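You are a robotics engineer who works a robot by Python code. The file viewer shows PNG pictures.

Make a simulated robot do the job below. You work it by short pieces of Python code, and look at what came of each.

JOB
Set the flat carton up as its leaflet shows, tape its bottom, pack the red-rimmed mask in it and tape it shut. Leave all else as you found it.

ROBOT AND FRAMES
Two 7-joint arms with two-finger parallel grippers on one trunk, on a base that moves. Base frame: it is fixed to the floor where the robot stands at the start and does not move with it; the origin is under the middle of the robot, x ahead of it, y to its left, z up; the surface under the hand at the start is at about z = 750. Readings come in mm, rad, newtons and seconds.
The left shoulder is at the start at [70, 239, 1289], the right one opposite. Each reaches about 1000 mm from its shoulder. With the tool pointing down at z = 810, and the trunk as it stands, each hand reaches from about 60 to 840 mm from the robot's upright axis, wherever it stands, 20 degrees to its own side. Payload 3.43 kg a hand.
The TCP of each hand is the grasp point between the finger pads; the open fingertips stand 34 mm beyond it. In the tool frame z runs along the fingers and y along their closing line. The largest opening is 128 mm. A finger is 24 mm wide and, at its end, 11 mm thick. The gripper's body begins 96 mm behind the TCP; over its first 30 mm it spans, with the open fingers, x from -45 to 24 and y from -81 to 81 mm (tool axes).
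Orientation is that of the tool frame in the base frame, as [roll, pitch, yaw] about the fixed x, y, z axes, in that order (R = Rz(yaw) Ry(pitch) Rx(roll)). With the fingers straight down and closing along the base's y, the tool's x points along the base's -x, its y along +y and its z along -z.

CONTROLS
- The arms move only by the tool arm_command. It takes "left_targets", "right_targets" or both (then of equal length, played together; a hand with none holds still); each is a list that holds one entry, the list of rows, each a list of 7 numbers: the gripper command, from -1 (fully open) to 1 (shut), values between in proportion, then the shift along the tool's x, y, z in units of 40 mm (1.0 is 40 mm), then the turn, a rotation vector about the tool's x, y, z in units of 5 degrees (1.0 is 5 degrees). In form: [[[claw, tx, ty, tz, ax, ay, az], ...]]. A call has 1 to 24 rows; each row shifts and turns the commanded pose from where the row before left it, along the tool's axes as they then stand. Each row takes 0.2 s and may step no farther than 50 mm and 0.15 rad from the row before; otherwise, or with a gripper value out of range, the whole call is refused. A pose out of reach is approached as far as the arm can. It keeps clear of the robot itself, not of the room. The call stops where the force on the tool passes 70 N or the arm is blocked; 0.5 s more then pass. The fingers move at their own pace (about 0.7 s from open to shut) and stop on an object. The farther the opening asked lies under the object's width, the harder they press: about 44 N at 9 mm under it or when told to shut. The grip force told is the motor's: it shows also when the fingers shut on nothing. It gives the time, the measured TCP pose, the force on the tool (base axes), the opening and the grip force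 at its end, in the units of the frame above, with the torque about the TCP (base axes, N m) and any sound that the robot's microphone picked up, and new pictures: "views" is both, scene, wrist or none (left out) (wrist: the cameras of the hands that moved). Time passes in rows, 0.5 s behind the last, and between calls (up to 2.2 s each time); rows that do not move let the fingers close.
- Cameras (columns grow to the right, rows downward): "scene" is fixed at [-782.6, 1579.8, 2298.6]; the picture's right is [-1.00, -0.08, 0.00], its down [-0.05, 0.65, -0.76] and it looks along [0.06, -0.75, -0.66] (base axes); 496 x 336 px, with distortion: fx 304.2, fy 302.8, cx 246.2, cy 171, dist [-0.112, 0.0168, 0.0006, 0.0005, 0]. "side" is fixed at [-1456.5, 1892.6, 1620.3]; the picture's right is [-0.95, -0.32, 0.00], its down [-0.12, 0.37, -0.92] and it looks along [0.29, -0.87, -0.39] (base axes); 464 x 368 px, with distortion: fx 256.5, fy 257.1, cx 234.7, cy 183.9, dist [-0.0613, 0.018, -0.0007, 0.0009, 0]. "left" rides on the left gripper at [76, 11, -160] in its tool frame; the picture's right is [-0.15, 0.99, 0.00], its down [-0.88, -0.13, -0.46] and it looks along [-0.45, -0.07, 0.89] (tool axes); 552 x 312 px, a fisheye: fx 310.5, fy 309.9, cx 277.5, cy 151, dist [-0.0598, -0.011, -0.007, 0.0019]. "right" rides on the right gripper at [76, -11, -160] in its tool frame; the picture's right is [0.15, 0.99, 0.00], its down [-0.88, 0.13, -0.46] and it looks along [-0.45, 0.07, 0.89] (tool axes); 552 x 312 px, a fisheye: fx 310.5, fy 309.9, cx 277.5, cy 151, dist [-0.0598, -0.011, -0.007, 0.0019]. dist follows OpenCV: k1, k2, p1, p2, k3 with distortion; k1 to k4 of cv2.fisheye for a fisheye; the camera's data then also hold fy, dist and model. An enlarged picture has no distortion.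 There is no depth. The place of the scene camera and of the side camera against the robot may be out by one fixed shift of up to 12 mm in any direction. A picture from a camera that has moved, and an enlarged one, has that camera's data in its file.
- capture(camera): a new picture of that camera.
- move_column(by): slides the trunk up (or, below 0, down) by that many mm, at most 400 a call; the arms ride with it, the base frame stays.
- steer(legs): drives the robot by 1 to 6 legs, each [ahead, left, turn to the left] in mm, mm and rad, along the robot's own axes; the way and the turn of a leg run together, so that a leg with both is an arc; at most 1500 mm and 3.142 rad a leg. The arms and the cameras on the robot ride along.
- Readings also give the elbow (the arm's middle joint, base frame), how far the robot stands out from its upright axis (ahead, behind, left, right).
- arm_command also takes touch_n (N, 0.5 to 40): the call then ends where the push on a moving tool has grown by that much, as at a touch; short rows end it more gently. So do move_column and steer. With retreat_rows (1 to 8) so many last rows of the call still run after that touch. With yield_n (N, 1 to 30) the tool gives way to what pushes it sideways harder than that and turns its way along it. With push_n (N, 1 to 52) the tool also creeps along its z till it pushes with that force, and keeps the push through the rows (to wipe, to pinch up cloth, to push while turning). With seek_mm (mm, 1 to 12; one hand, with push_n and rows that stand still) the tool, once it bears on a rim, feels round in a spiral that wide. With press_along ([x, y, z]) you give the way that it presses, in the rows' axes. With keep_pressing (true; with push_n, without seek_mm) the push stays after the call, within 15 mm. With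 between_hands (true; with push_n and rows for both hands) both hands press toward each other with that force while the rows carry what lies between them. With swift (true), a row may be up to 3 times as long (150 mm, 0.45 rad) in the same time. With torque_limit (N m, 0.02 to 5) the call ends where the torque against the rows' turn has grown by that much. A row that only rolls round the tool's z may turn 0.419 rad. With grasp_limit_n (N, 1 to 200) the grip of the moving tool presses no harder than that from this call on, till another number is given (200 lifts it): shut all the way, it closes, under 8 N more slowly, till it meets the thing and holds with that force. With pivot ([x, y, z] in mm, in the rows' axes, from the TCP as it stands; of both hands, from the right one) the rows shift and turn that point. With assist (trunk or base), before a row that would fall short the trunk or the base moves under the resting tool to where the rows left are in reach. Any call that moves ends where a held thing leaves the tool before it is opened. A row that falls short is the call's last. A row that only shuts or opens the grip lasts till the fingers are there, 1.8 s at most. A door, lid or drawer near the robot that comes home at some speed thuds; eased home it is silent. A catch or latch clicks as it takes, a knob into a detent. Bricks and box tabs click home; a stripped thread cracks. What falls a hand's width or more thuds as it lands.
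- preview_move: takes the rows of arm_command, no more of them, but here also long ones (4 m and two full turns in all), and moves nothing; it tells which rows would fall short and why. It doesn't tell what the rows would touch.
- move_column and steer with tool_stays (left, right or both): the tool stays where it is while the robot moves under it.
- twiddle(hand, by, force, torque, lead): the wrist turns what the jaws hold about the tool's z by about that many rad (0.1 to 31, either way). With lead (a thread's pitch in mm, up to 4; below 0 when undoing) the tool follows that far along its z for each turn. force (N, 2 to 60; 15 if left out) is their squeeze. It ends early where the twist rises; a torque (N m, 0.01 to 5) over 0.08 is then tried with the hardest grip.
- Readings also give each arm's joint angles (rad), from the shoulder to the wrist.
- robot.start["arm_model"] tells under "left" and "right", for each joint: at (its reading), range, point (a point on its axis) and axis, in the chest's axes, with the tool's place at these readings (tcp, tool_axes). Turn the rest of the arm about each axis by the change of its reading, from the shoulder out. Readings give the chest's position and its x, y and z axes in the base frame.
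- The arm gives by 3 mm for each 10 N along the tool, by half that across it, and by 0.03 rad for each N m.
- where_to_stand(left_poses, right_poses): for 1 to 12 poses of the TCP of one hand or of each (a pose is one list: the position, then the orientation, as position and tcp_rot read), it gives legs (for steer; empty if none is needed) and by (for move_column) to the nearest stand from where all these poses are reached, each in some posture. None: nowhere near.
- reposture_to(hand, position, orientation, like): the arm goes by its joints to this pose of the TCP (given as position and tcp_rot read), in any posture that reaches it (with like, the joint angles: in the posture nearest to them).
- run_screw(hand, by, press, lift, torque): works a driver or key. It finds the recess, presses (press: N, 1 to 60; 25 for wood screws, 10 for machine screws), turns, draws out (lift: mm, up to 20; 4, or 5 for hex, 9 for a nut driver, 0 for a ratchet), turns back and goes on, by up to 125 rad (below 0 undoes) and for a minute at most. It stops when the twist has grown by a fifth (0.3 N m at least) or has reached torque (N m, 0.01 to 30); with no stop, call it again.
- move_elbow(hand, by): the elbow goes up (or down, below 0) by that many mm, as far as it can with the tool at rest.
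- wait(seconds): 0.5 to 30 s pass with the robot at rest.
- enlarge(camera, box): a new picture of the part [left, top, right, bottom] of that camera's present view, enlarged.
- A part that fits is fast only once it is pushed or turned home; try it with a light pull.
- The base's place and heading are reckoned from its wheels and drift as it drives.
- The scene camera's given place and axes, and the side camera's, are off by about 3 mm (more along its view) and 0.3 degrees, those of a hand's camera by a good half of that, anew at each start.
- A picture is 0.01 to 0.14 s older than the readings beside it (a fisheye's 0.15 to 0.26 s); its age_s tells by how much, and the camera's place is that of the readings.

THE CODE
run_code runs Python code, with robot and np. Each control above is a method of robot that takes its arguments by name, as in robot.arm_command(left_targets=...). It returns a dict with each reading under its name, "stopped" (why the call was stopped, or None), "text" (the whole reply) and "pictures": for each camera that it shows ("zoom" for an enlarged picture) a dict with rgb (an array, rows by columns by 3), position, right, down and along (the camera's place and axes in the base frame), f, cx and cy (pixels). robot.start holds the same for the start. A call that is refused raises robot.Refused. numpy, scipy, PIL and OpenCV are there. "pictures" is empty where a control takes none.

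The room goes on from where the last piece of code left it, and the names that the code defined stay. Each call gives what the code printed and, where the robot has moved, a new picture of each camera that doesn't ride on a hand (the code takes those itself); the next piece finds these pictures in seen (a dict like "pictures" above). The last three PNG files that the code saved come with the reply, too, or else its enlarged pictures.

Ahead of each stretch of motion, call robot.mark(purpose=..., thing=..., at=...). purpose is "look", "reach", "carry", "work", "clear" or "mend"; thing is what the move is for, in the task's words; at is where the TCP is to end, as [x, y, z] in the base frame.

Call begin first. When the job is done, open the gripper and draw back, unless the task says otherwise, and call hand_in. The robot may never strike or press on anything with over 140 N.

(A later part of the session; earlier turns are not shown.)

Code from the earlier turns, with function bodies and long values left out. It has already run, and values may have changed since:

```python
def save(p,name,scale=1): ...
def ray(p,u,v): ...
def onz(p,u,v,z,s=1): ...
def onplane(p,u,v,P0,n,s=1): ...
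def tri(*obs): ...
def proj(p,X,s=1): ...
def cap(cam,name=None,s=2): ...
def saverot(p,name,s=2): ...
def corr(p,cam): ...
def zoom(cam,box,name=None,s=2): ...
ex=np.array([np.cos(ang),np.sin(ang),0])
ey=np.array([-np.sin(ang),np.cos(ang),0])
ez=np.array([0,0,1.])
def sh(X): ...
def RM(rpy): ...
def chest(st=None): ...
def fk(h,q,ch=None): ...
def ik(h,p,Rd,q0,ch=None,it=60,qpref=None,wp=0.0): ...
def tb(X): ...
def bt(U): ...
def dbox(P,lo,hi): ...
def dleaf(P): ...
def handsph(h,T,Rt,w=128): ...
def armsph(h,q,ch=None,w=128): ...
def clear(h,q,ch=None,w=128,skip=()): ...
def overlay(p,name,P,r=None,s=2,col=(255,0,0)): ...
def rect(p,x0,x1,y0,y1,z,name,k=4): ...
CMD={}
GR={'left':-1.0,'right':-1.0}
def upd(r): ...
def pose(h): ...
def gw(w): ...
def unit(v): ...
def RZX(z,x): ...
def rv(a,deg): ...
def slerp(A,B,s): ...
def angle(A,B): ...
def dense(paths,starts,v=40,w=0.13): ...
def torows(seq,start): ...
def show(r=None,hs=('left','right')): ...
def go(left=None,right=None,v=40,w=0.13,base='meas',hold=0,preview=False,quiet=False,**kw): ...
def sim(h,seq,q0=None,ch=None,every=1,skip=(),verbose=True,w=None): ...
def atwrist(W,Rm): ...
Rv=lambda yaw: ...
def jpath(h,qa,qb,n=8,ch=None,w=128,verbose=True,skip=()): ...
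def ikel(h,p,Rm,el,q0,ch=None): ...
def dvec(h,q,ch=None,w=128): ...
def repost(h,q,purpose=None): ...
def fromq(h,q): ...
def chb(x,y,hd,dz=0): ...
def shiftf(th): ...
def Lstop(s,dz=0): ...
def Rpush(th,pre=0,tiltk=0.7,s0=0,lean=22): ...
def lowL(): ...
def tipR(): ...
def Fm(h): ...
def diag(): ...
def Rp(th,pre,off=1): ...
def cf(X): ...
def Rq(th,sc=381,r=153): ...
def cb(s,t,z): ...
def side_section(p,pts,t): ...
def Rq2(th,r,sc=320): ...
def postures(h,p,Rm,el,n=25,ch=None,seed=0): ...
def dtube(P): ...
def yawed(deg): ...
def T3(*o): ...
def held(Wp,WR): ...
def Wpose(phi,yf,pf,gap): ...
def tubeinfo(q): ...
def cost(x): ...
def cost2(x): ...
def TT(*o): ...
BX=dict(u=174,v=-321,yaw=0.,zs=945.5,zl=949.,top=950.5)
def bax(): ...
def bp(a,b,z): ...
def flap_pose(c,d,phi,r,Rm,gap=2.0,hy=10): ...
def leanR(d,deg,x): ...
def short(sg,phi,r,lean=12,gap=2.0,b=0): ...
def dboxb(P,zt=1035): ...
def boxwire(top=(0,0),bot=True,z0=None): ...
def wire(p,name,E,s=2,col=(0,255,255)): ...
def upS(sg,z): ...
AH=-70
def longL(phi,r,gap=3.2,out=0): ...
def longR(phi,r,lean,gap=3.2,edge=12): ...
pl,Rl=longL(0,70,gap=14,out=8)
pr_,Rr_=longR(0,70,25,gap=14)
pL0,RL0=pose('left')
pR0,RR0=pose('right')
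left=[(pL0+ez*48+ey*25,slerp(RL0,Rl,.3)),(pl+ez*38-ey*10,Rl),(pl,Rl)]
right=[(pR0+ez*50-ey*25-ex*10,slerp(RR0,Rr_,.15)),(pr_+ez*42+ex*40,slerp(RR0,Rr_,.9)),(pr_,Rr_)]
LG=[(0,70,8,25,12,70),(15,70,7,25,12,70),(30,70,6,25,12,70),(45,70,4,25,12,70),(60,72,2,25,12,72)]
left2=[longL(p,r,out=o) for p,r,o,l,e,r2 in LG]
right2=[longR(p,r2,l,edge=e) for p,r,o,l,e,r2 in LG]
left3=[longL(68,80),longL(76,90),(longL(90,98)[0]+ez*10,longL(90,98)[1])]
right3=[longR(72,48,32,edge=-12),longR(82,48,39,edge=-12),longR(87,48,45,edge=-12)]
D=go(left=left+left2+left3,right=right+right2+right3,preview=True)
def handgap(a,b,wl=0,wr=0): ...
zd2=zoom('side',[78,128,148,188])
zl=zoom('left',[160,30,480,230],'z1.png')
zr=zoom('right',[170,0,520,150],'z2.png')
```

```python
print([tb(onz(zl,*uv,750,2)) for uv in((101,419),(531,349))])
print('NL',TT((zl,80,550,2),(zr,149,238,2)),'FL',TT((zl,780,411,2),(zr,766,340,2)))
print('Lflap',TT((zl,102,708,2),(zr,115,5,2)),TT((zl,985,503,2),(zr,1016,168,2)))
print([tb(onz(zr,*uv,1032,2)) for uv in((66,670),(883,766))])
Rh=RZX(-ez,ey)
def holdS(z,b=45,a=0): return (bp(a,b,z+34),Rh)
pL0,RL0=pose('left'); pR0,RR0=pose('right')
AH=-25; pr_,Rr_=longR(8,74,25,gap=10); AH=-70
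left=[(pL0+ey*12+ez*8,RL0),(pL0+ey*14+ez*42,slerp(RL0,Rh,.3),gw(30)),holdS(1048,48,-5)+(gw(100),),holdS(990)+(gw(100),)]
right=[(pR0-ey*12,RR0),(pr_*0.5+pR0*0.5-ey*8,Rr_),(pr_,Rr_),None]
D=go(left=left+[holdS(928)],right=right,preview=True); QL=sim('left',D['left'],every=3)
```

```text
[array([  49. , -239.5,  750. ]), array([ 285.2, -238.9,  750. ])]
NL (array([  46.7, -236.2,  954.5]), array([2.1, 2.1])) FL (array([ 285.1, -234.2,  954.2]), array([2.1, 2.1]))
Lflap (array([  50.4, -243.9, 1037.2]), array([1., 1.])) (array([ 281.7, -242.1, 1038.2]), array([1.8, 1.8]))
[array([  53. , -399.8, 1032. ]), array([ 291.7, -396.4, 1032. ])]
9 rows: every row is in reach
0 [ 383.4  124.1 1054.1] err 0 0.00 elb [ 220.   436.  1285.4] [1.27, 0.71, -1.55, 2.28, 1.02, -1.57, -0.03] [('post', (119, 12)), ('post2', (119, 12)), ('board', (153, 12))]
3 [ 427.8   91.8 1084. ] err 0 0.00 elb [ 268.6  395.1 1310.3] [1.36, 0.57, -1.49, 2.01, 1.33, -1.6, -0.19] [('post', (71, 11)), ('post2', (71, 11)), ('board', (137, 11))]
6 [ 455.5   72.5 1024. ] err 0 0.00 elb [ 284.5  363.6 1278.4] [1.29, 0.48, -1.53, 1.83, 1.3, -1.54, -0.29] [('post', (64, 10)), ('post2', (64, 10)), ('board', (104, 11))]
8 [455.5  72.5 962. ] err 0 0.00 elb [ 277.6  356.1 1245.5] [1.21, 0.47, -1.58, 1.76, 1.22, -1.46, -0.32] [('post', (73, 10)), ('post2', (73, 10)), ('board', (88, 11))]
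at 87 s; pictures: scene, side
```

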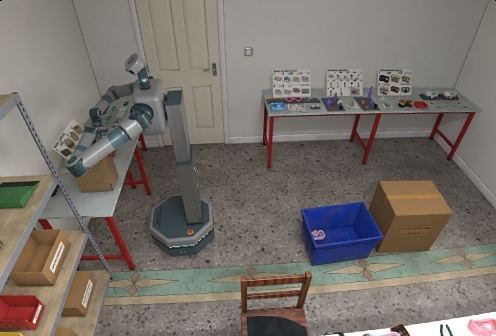

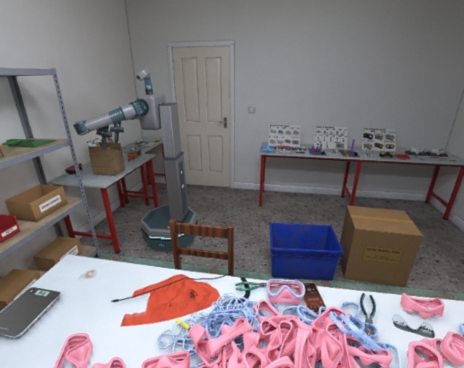

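```python
BX.update(u=169,v=-323)
AH=-25; pr_,Rr_=longR(8,74,25,gap=12); AH=-70
left=[(pL0+ey*12+ez*8,RL0),(pL0+ey*14+ez*42,slerp(RL0,Rh,.3),gw(30)),holdS(1050,48,-5)+(gw(100),),holdS(985)+(gw(100),)]
right=[(pR0-ey*12,RR0),(pr_*0.5+pR0*0.5-ey*8,Rr_),(pr_,Rr_),None]
robot.mark(purpose='mend',thing='carton: hold the short flaps down so that the long flap can pass',at=holdS(928)[0].tolist())
r=go(left=left,right=right,v=[15,25,35,30])
r=go(left=[holdS(928)],v=8,base='cmd',touch_n=9)
zd2=zoom('side',[78,128,148,188],'z1.png'); PL=cap('left','l.png'); PR=cap('right','r.png')
```

```text
t 90.1 stopped: None {"left joints allow a turn about the tool's z of": [2.793, -3.491], "right joints allow a turn about the tool's z of": [3.316, -2.793], 'stops so far': '1, the hardest at 75 N'}
  left [ 448.6   67.9 1021.4] z [0.01, -0.02, -1.0] x [-0.14, 0.99, -0.02] F [0.1, 0.1, -0.2] T [0.03, 0.01, 0.0] w 99.7 0.0 elb [279.4, 367.7, 1269.9] q [1.26, 0.5, -1.52, 1.87, 1.29, -1.54, -0.27]
  right [ 444.3  -87.5 1050.2] z [-0.07, 0.44, -0.9] x [-0.13, 0.89, 0.44] F [0.0, 0.5, -0.1] T [-0.02, -0.01, -0.01] w 0.0 34.3 elb [413.0, -522.5, 1252.6] q [1.16, 0.7, -1.4, 2.06, -1.81, 1.18, -0.2]
t 93.0 stopped: None {"left joints allow a turn about the tool's z of": [2.793, -3.665], 'stops so far': '1, the hardest at 75 N'}
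  left [449.3  68.  967.7] z [0.01, -0.02, -1.0] x [-0.14, 0.99, -0.02] F [-0.4, 0.3, 3.6] T [0.07, 0.02, 0.03] w 99.8 1.0 elb [271.1, 362.2, 1246.5] q [1.2, 0.48, -1.57, 1.8, 1.21, -1.46, -0.3]
at 93 s; pictures: scene, side, z1.png, l.png, r.png
```

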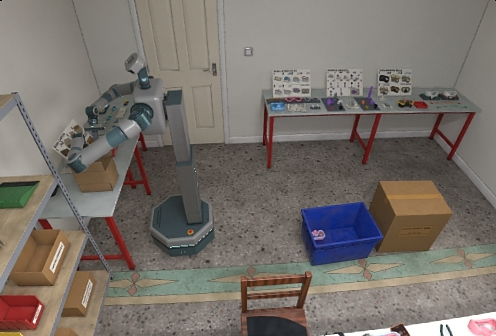

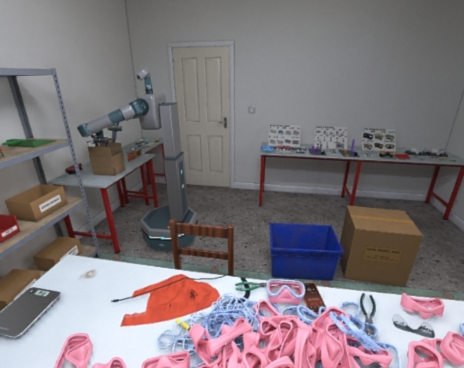

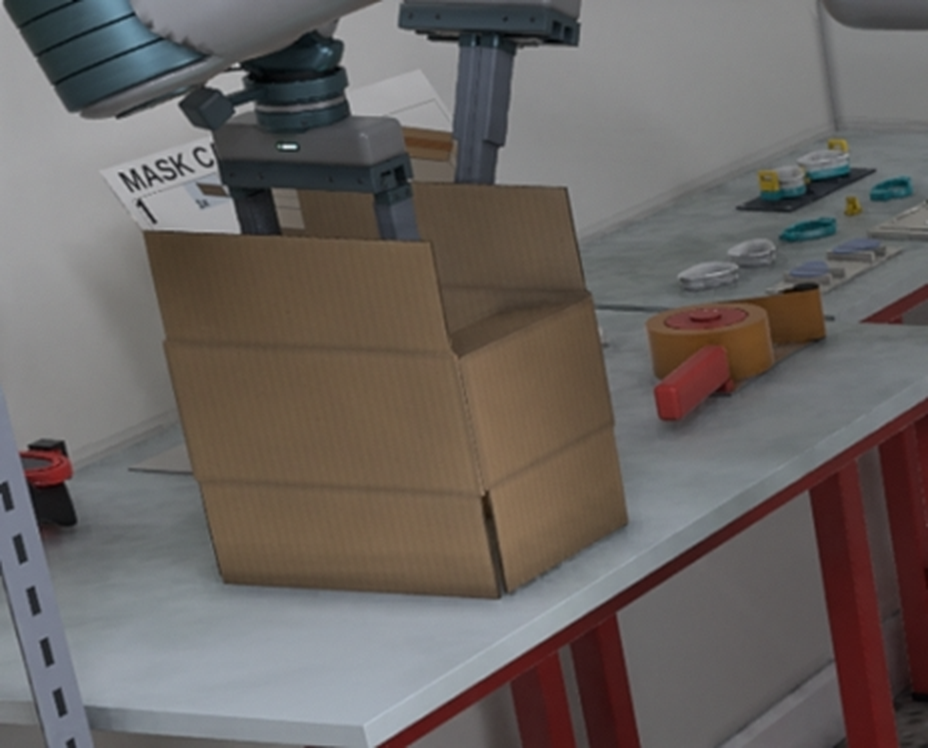

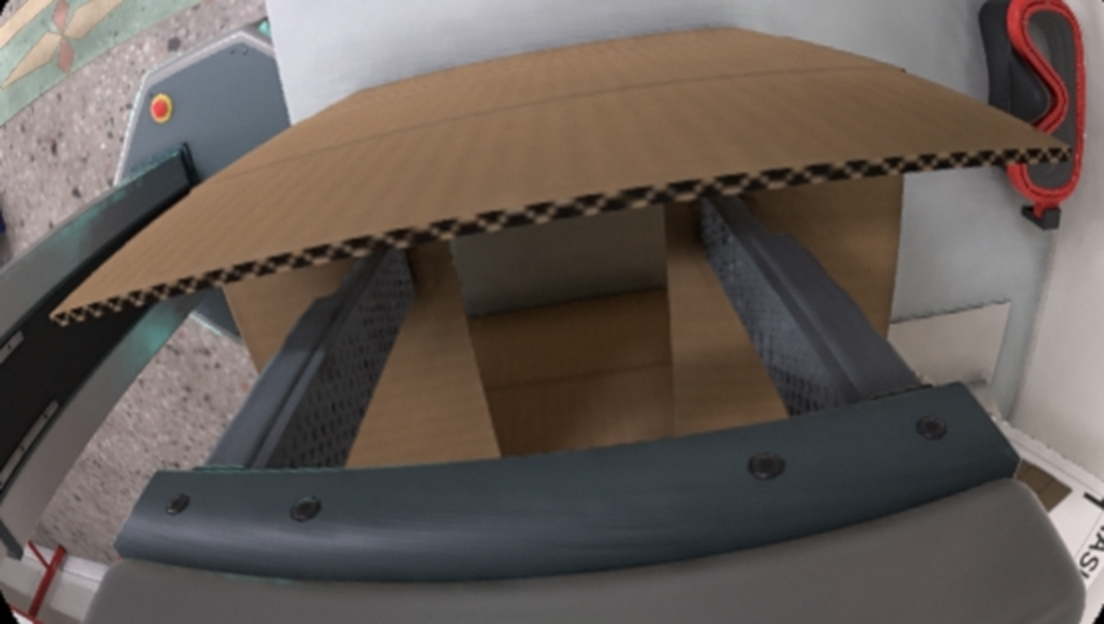

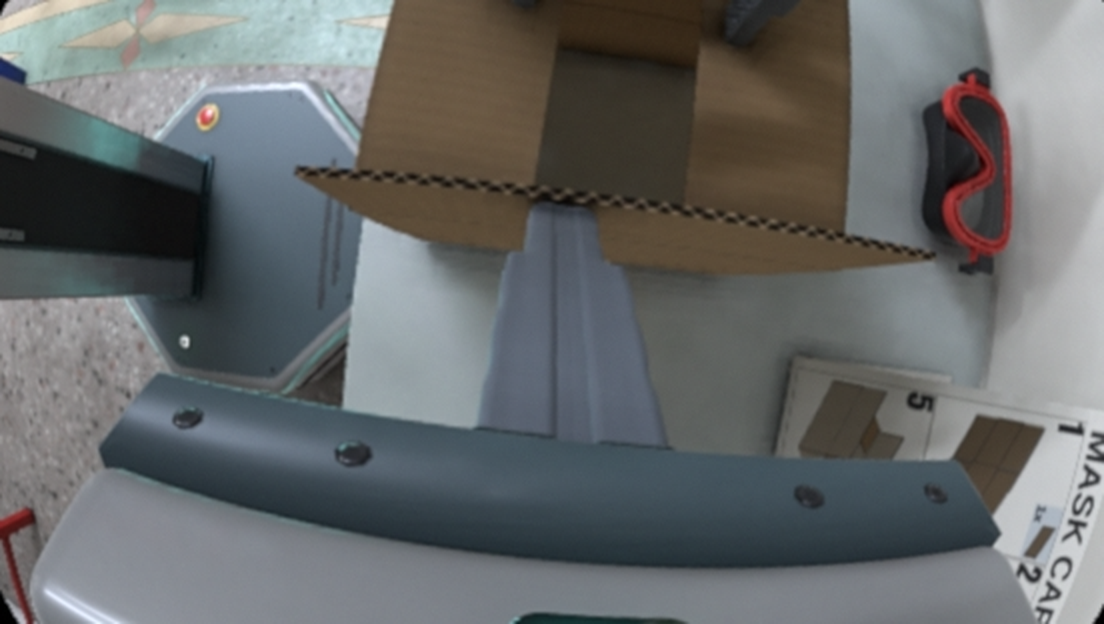

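```python
AH=-25
robot.mark(purpose='work',thing='carton: fold the right long bottom flap in',at=longR(90,48,42,edge=-12)[0].tolist())
right=[longR(8,75,25),longR(20,71,25),longR(35,68,25),longR(50,67,25)]
r=go(right=right,v=5,touch_n=14)
show(hs=['left'])
zd2=zoom('side',[78,128,148,188]); wire(zd2,'z1.png',boxwire((None,50))); PR=cap('right','r.png')
```

```text
t 96.4 stopped: None {"right joints allow a turn about the tool's z of": [3.665, -2.967], 'stops so far': '1, the hardest at 75 N'}
  right [ 444.   -40.8 1020.9] z [-0.05, 0.42, -0.91] x [-0.13, 0.9, 0.42] F [0.1, -5.4, 2.8] T [-0.03, -0.01, -0.02] w 0.0 33.5 elb [422.8, -479.5, 1232.1] q [1.13, 0.57, -1.43, 1.98, -1.9, 1.19, -0.15]
  left [449.5  67.1 966.4] z [0.01, -0.02, -1.0] x [-0.14, 0.99, -0.02] F [0.1, 2.9, 3.7] T [0.09, 0.0, 0.05] w 99.6 0.0 elb [271.1, 362.2, 1246.5] q [1.2, 0.48, -1.57, 1.8, 1.21, -1.46, -0.3]
at 96 s; pictures: scene, side, z1.png, r.png
```

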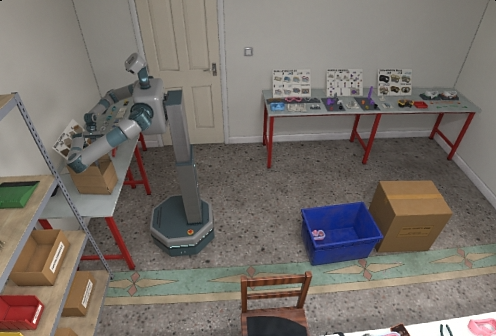

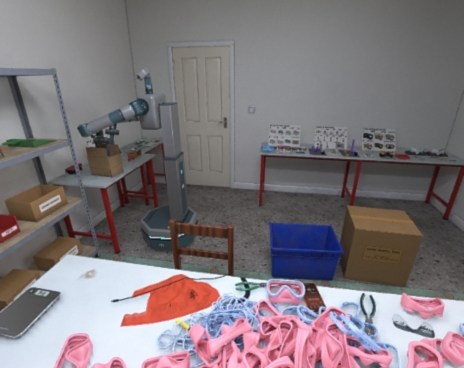

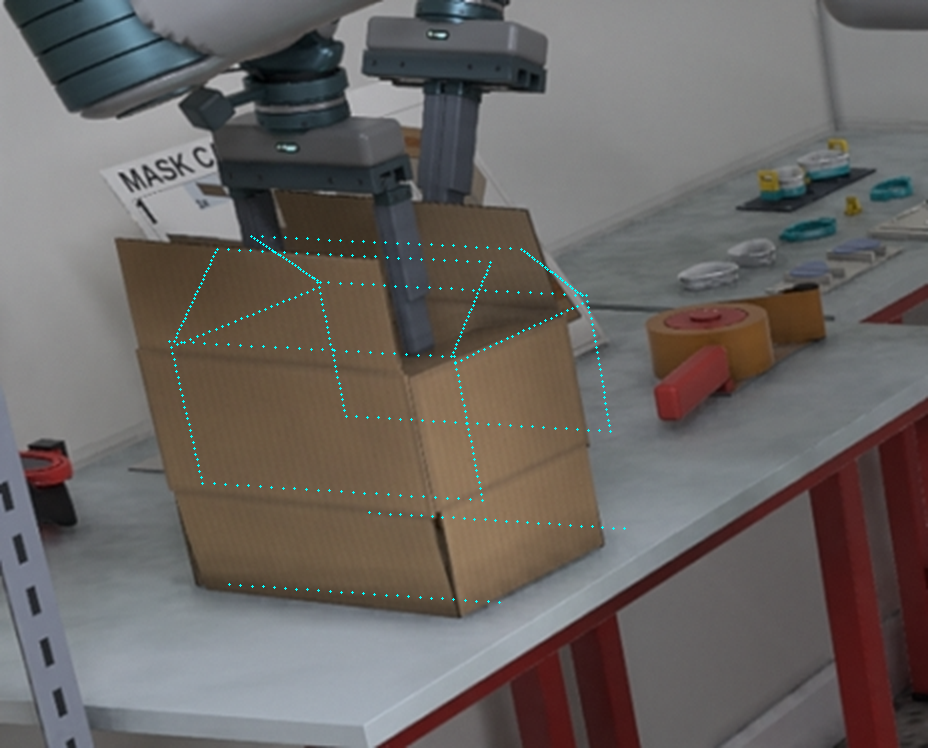

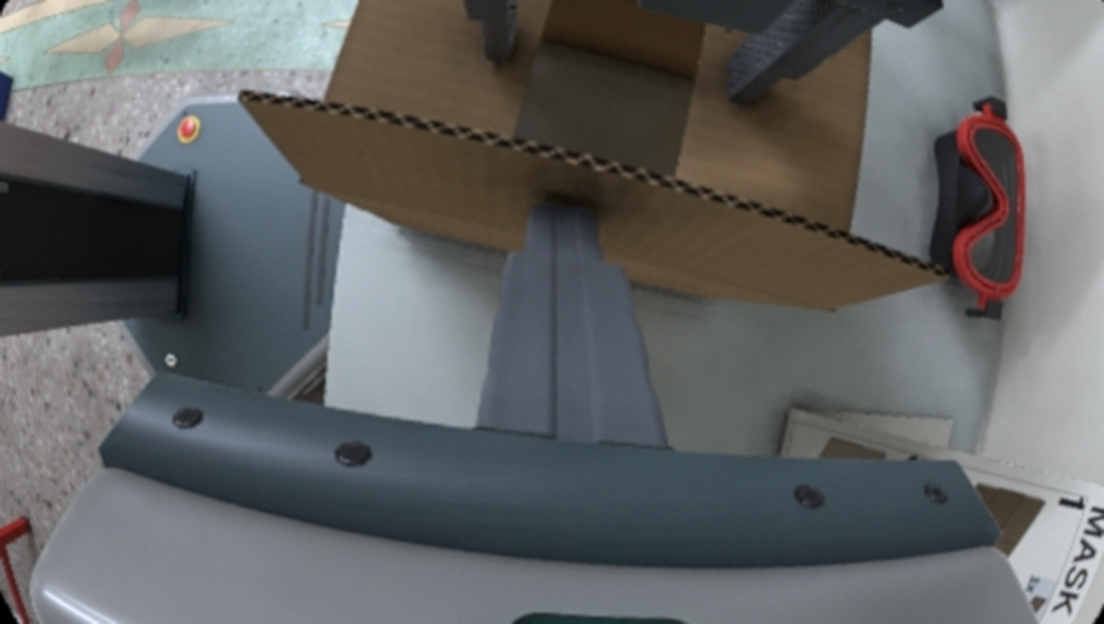

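```python
pR0,RR0=pose('right')
robot.mark(purpose='mend',thing='carton: take the right long flap by its top edge',at=(pR0+ez*50).tolist())
Rv_=RZX(-ez,ey); Rr2=slerp(RR0,Rv_,.25)
r=go(right=[(pR0-ey*14+ez*3,RR0),(pR0-ey*14+ez*58,Rr2)],v=[10,25])
show(hs=['left'])
zd2=zoom('side',[78,128,148,188],'z1.png'); zr=zoom('right',[110,0,500,160],'z2.png'); zl=zoom('left',[0,0,552,200],'z3.png')
```

```text
t 98.0 stopped: None {"right joints allow a turn about the tool's z of": [3.142, -2.967], 'stops so far': '1, the hardest at 75 N'}
  right [ 446.2  -51.8 1076.4] z [-0.05, 0.32, -0.95] x [-0.14, 0.94, 0.32] F [0.9, -0.5, 0.3] T [-0.01, 0.03, 0.01] w 0.0 34.2 elb [446.7, -468.7, 1277.5] q [1.27, 0.55, -1.43, 2.02, -1.79, 1.34, -0.07]
  left [448.3  67.3 967.2] z [0.01, -0.03, -1.0] x [-0.14, 0.99, -0.03] F [1.5, -1.8, 2.4] T [0.0, 0.0, 0.02] w 99.6 0.0 elb [273.3, 363.6, 1246.1] q [1.2, 0.48, -1.56, 1.81, 1.21, -1.46, -0.3]
at 98 s; pictures: scene, side, z1.png, z2.png, z3.png
```

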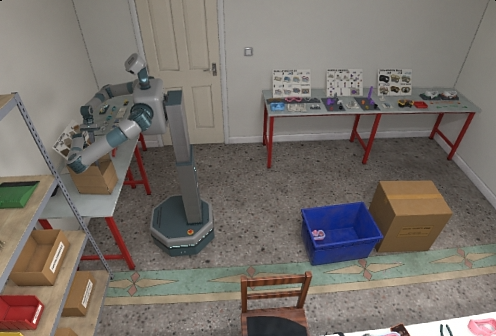

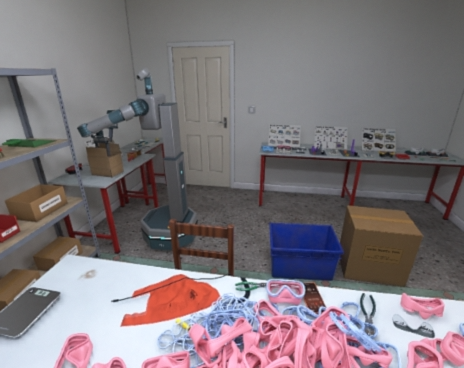

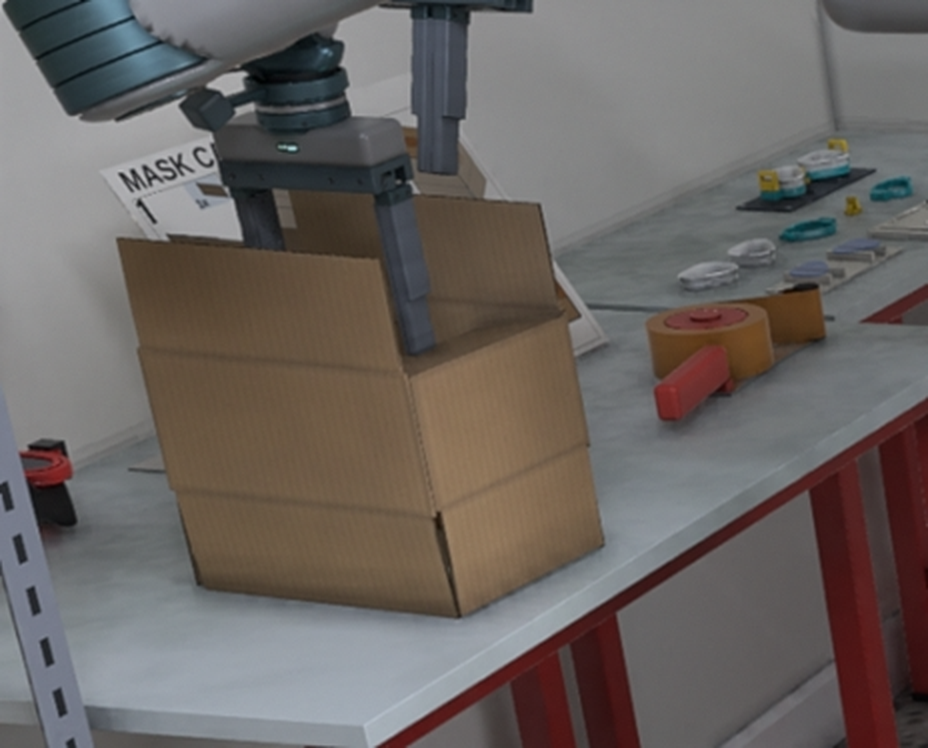

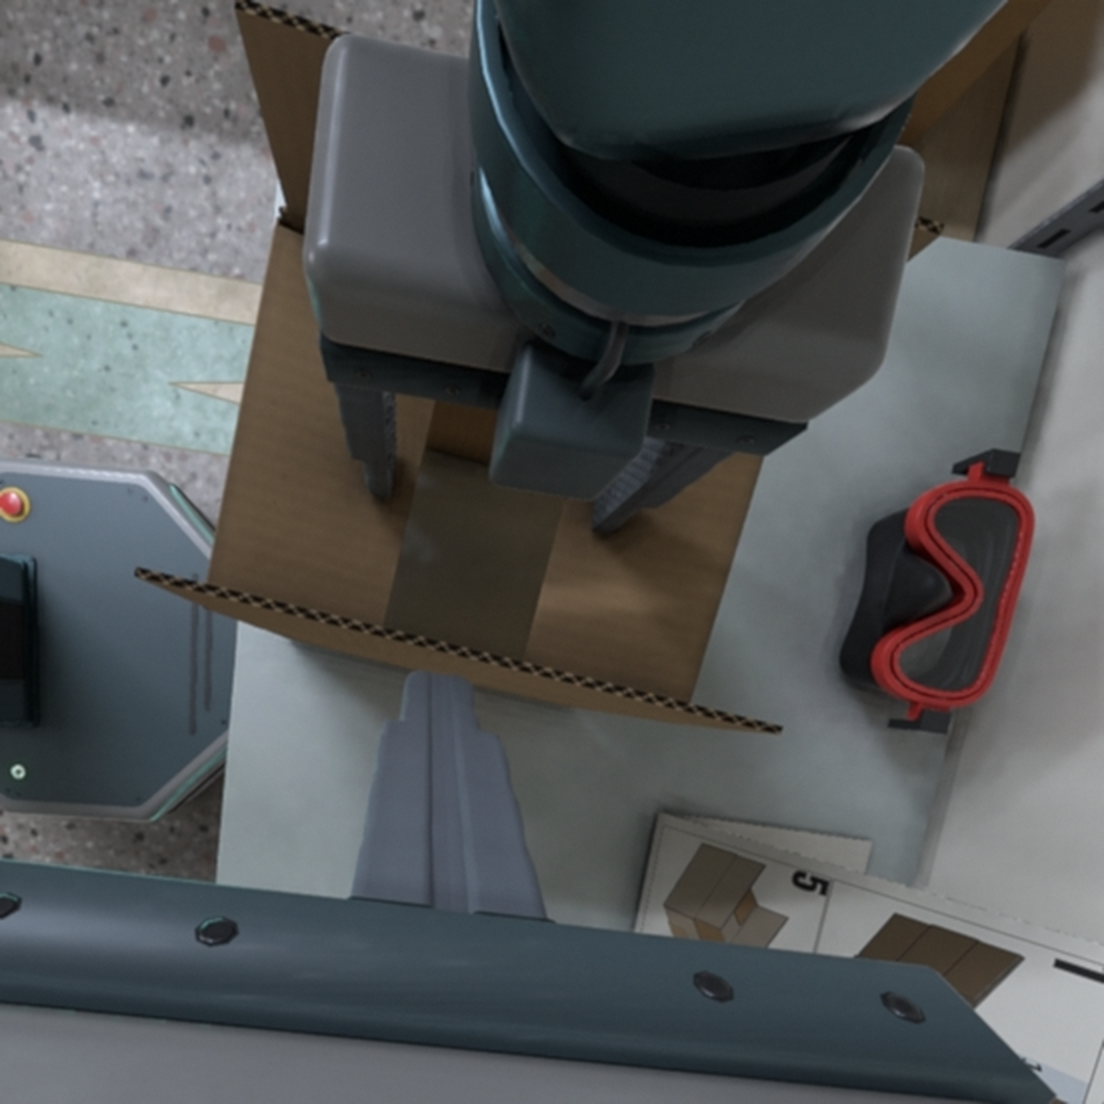

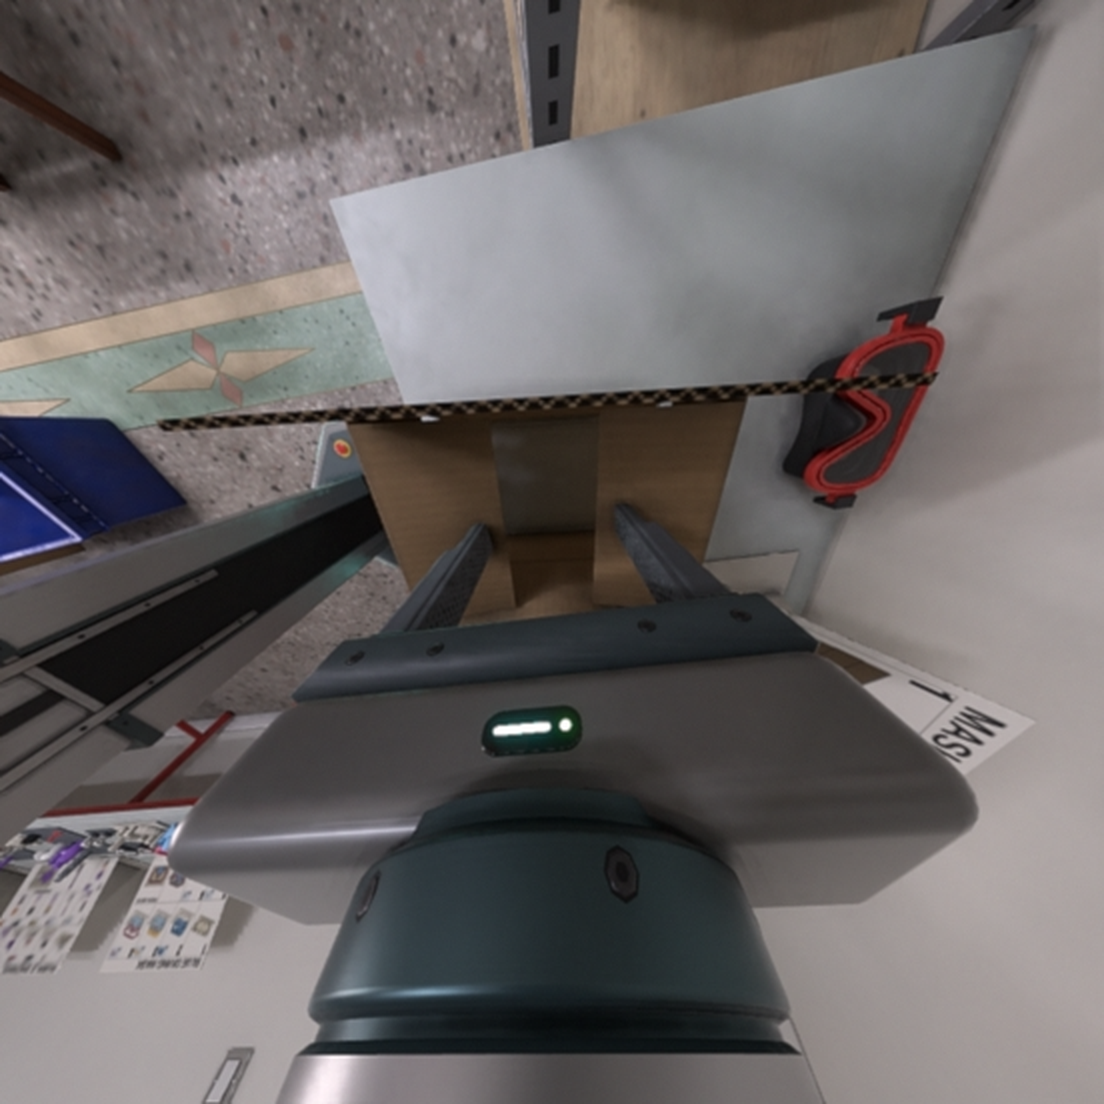

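```python
print('Lflap',TT((zl,160,426,2),(zr,237,8,2),(zd2,378,258,2)),TT((zl,935,378,2),(zr,942,228,2),(zd2,118,238,2)))
print('Rflap near',TT((zr,135,572,2),(zd2,542,203,2)), [tb(onz(zr,*uv,1032,2)) for uv in((135,572),(781,729))])
print('NL crease',TT((zr,279,208,2),(zd2,407,373,2)))
print('creases',[tb(onz(zl,*uv,945,2)) for uv in((348,424),(408,592),(746,399),(706,562))],[tb(onz(zr,*uv,945,2)) for uv in((276,224),(209,580),(763,458),(691,699))])
print('feet',[tb(onz(zd2,*uv,750,2)) for uv in((200,587),(458,617),(605,545))])
print('side crease pts', [tb(onz(zd2,*uv,z,2)) for uv,z in(((137,348),947.5),((407,373),947.5),((566,315),945),((175,491),835),((436,516),835),((587,446),838))])
```

```text
Lflap (array([  60.7, -189.9, 1035.8]), array([2.9, 2.2, 1.1])) (array([ 291.1, -212.3, 1033.7]), array([0.7, 1. , 0.4]))
Rflap near (array([  41.5, -358.5, 1034.5]), array([1.9, 1.9])) [array([  42.1, -357.2, 1032. ]), array([ 275.7, -379.9, 1032. ])]
NL crease (array([  56.5, -187.9,  948.9]), array([1., 1.]))
creases [array([  49.9, -190.9,  945. ]), array([  32.5, -320.2,  945. ]), array([ 293.4, -214.7,  945. ]), array([ 284.6, -329.2,  945. ])] [array([  55.5, -191.3,  945. ]), array([  39.3, -346.8,  945. ]), array([ 293.9, -253.3,  945. ]), array([ 281.6, -370.9,  945. ])]
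feet [array([ 303.5, -227.4,  750. ]), array([  65.2, -203.1,  750. ]), array([  45.6, -369.4,  750. ])]
side crease pts [array([ 299.5, -216. ,  947.5]), array([  58.5, -192.2,  947.5]), array([  38.5, -362.2,  945. ]), array([ 292.9, -212.7,  835. ]), array([  60.2, -194.7,  835. ]), array([  38.8, -359.3,  838. ])]
at 98 s; pictures: none, as the robot has not moved
```

```python
BX.update(u=167.5,v=-287,yaw=-5.6)
AH=-20; A,Bv=bax(); Re=leanR(Bv,28,ez+Bv)
E=bp(AH,-82.4,1033); pe=E-Re@np.array([3,0,34])
print(handgap((pe,Re),pose('left'),0,0), handgap(pose('left'),(pe,Re),100,0))
r=go(right=[(pe+ez*9,Re)],v=25,quiet=True)
r=go(right=[(pe-ez*7,Re)],v=3,base='cmd',touch_n=9)
show(hs=['left']); print(CMD['right'][0],pe)
zr=zoom('right',[200,40,380,150],'z2.png')
```

```text
48.8455612269032 48.8455612269032
t 100.8 stopped: stopped in row 6 (right hand): the force on the tool changed by as much as was asked; the commanded pose now lies on the row's line, as far along as the tool got {"right joints allow a turn about the tool's z of": [3.316, -3.142], 'stops so far': '1, the hardest at 75 N', 'stopped in row 6 (right hand)': "the force on the tool changed by as much as was asked; the commanded pose now lies on the row's line, as far along as the tool got"}
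  right [ 434.3  -39.1 1063.5] z [-0.03, 0.47, -0.88] x [-0.05, 0.88, 0.47] F [-0.7, -1.1, 1.6] T [0.0, 0.03, 0.0] w 0.0 34.1 elb [427.0, -487.4, 1248.2] q [1.16, 0.6, -1.39, 2.07, -1.9, 1.2, 0.01]
  left [448.3  67.6 966.9] z [0.01, -0.03, -1.0] x [-0.14, 0.99, -0.03] F [0.9, -0.9, 2.4] T [0.0, -0.05, -0.02] w 99.7 0.1 elb [273.3, 363.6, 1246.1] q [1.2, 0.48, -1.56, 1.8, 1.21, -1.46, -0.3]
[ 434.3  -39.1 1063.5] [ 435.9  -39.2 1061.6]
at 101 s; pictures: scene, side, z2.png
```

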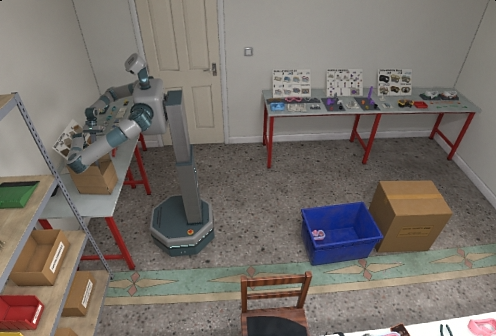

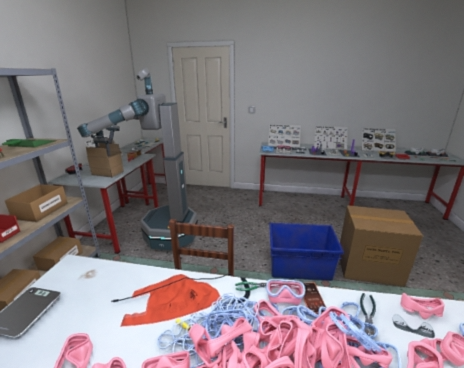

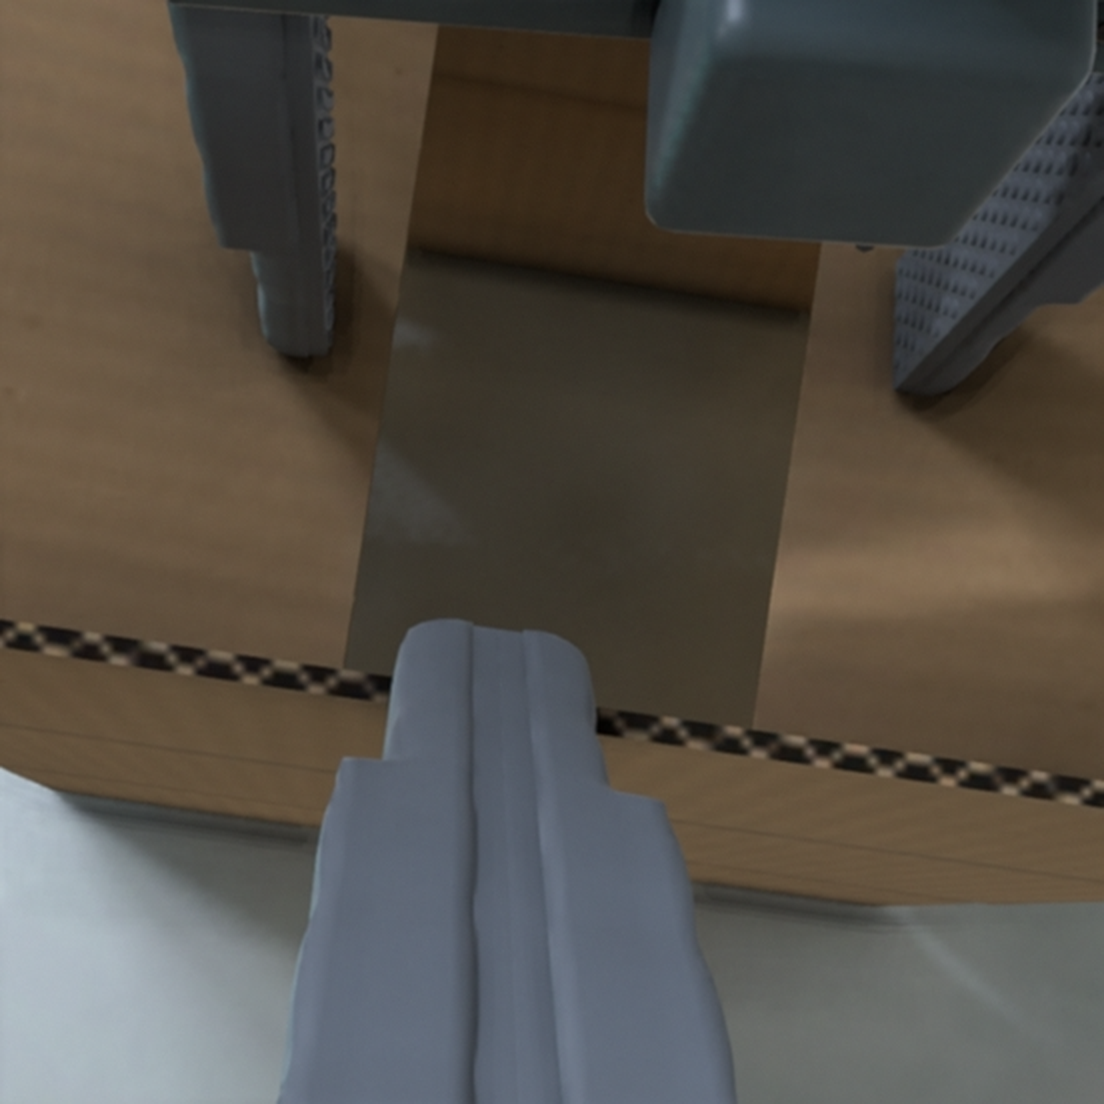

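```python
pc,_=pose('right')
def arc(phi,pre,phi0=3.5):
    p=np.radians(phi); p0=np.radians(phi0)
    return (pc+85.5*((np.sin(p)-np.sin(p0))*Bv+(np.cos(p)-np.cos(p0))*ez)-pre*(Bv*np.sin(p)+ez*np.cos(p)),Re)
robot.mark(purpose='work',thing='carton: fold the right long bottom flap in',at=longR(90,48,42,edge=-12)[0].tolist())
r=go(right=[arc(4,3.5),arc(12,4),arc(20,4),arc(28,3.5),arc(36,3)],v=5,touch_n=22)
show(hs=['left'])
zd2=zoom('side',[78,128,148,188]); wire(zd2,'z1.png',boxwire((None,35))); PR=cap('right','r.png')
```

```text
t 104.0 stopped: None {"right joints allow a turn about the tool's z of": [3.491, -4.014], 'stops so far': '1, the hardest at 75 N'}
  right [ 431.8    6.4 1048. ] z [-0.02, 0.48, -0.88] x [-0.04, 0.87, 0.48] F [-1.4, 0.8, 9.7] T [0.16, 0.05, 0.02] w 0.0 34.4 elb [430.6, -446.8, 1228.8] q [1.14, 0.49, -1.4, 2.0, -1.96, 1.18, 0.05]
  left [447.6  66.4 967.2] z [0.01, -0.02, -1.0] x [-0.14, 0.99, -0.03] F [0.9, -1.4, 2.7] T [-0.01, -0.05, -0.02] w 99.6 0.1 elb [275.1, 360.0, 1245.1] q [1.2, 0.48, -1.56, 1.8, 1.21, -1.46, -0.3]
at 104 s; pictures: scene, side, z1.png, r.png
```

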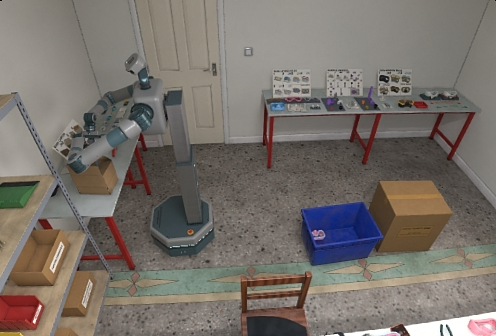

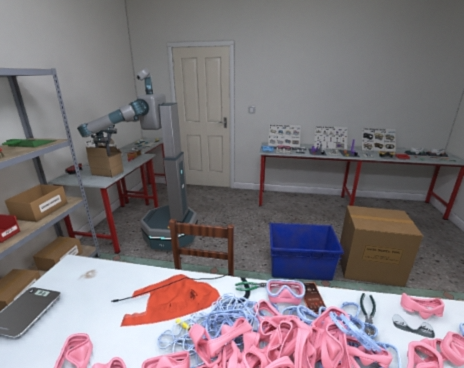

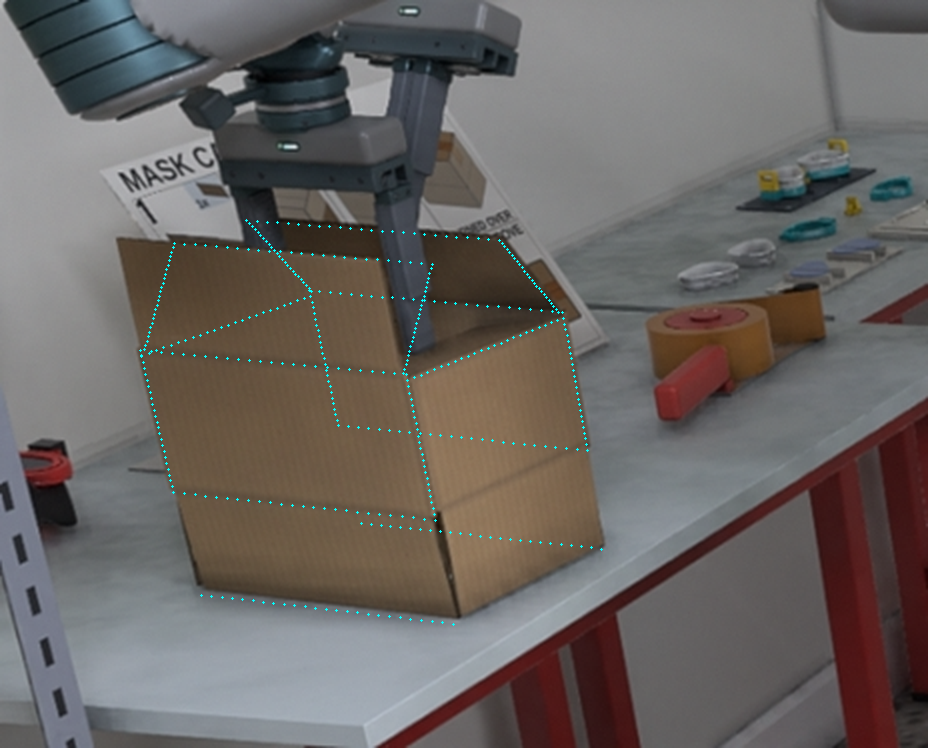

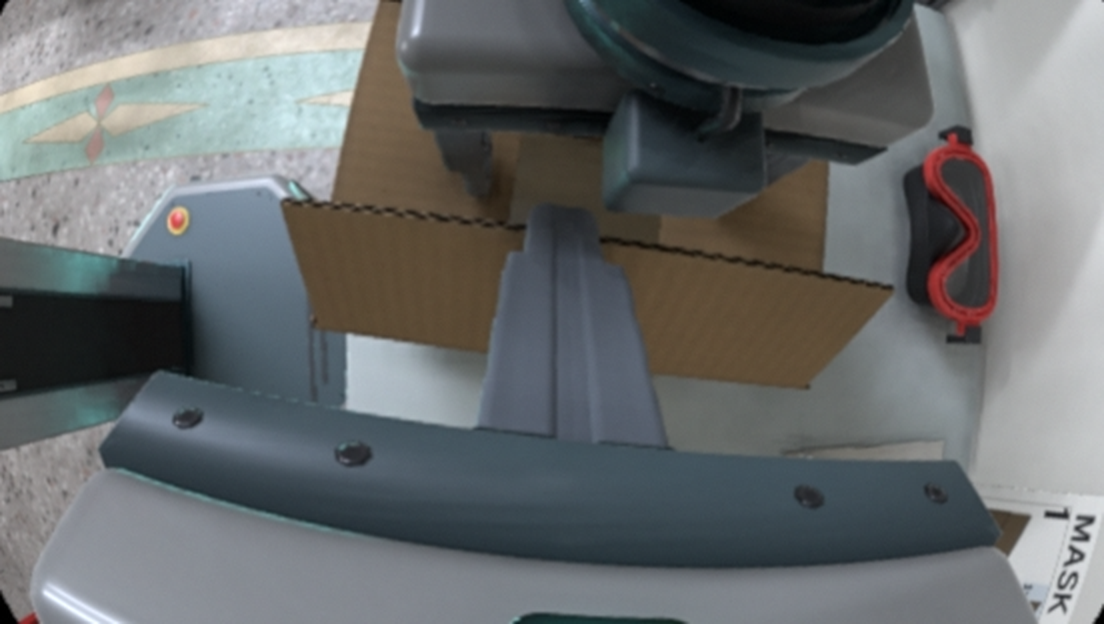

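```python
print(BX,AH,CMD,GR)
zoom('side',[78,128,148,188],'a.png'); zoom('scene',[62,135,132,205],'b.png'); cap('right','c.png')
```

```text
{'u': 167.5, 'v': -287, 'yaw': -5.6, 'zs': 943, 'zl': 947.5, 'top': 950.5} -20 {'left': (array([451. ,  71.9, 962. ]), array([[-0.1,  1. ,  0. ],
       [ 1. ,  0.1,  0. ],
       [ 0. ,  0. , -1. ]])), 'right': (array([ 432.1,    4.1, 1044.9]), array([[-0. ,  1. , -0. ],
       [ 0.9,  0. ,  0.5],
       [ 0.5,  0. , -0.9]]))} {'left': -0.5625, 'right': 1.0}
at 104 s; pictures: a.png, b.png, c.png
```

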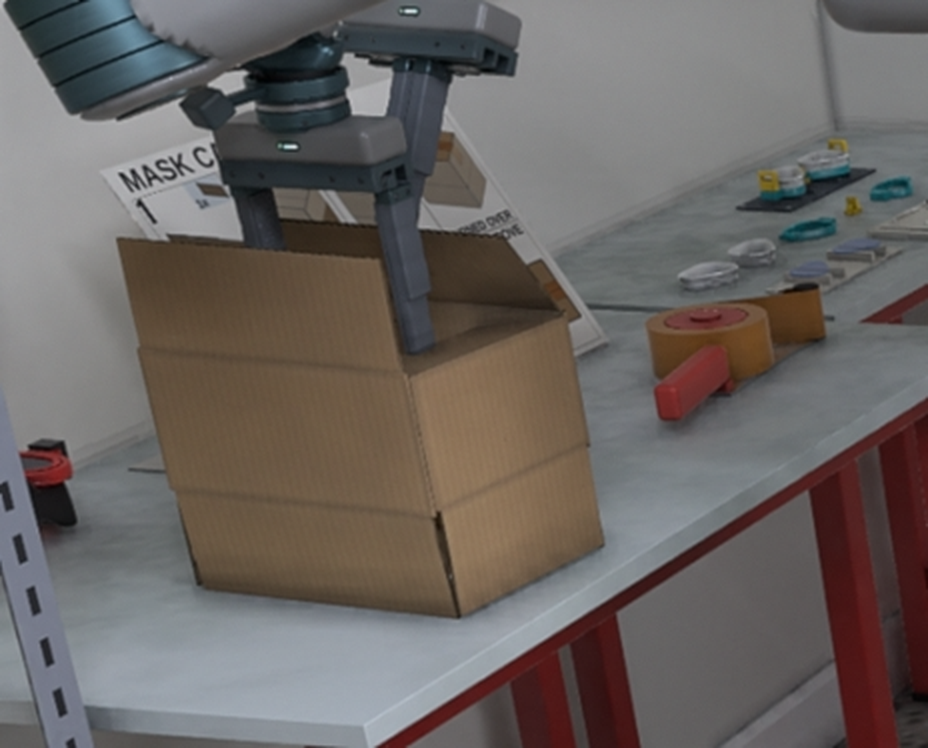

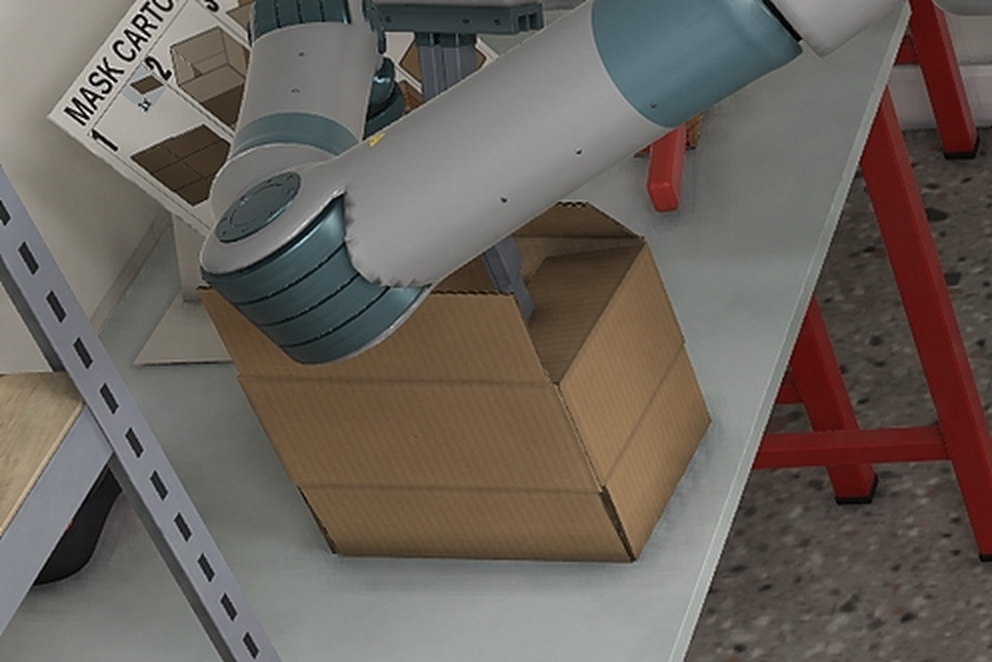

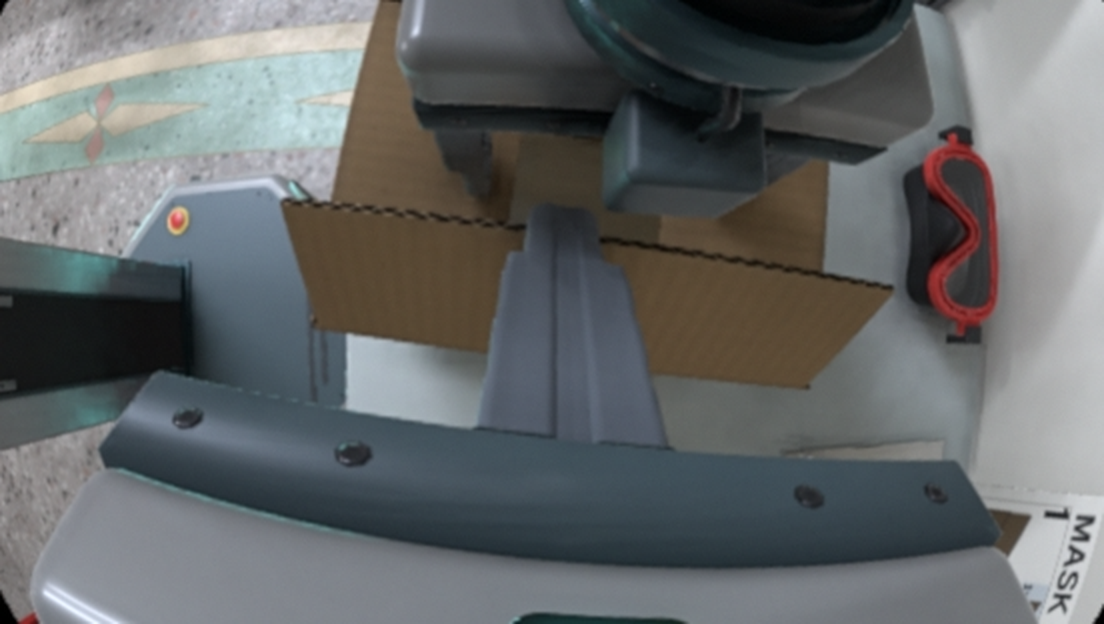

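```python
A,Bv=bax()
def tobox(P):
    o=bp(0,0,0); return np.array([(P-o)@A,(P-o)@Bv,P[2]])
p,Rm=pose('right'); tip=p+34*Rm[:,2]
print('tip',tobox(tip),'pc tip',tobox(pc+34*Re[:,2]))
for ph in (33,35,37):
    E=bp(AH,-86+85.5*np.sin(np.radians(ph)),949.5+85.5*np.cos(np.radians(ph)))
    print(ph,(E-tip)@Rm)
print('left',tobox(pose('left')[0]))
pr=cap('right')
BX2=dict(BX)
E=[]
for ph in (35,):
    b=-86+85.5*np.sin(np.radians(ph)); z=949.5+85.5*np.cos(np.radians(ph))
    E+=[(bp(-118,b,z),bp(118,b,z)),(bp(-118,-87.5,949.5),bp(118,-87.5,949.5))]
wire(pr,'c.png',E)
ps=zoom('side',[78,128,148,188]); wire(ps,'a.png',E+boxwire((None,0))[:8])
```

```text
tip [ -21.6  -38.9 1018.2] pc tip [ -21.6  -84.9 1033.5]
33 [ 1.   1.7 -2.9]
35 [ 2.4  1.6 -0.2]
37 [3.6 1.6 2.5]
left [ -3.1   3.8 967.2]
at 104 s; pictures: c.png, a.png
```

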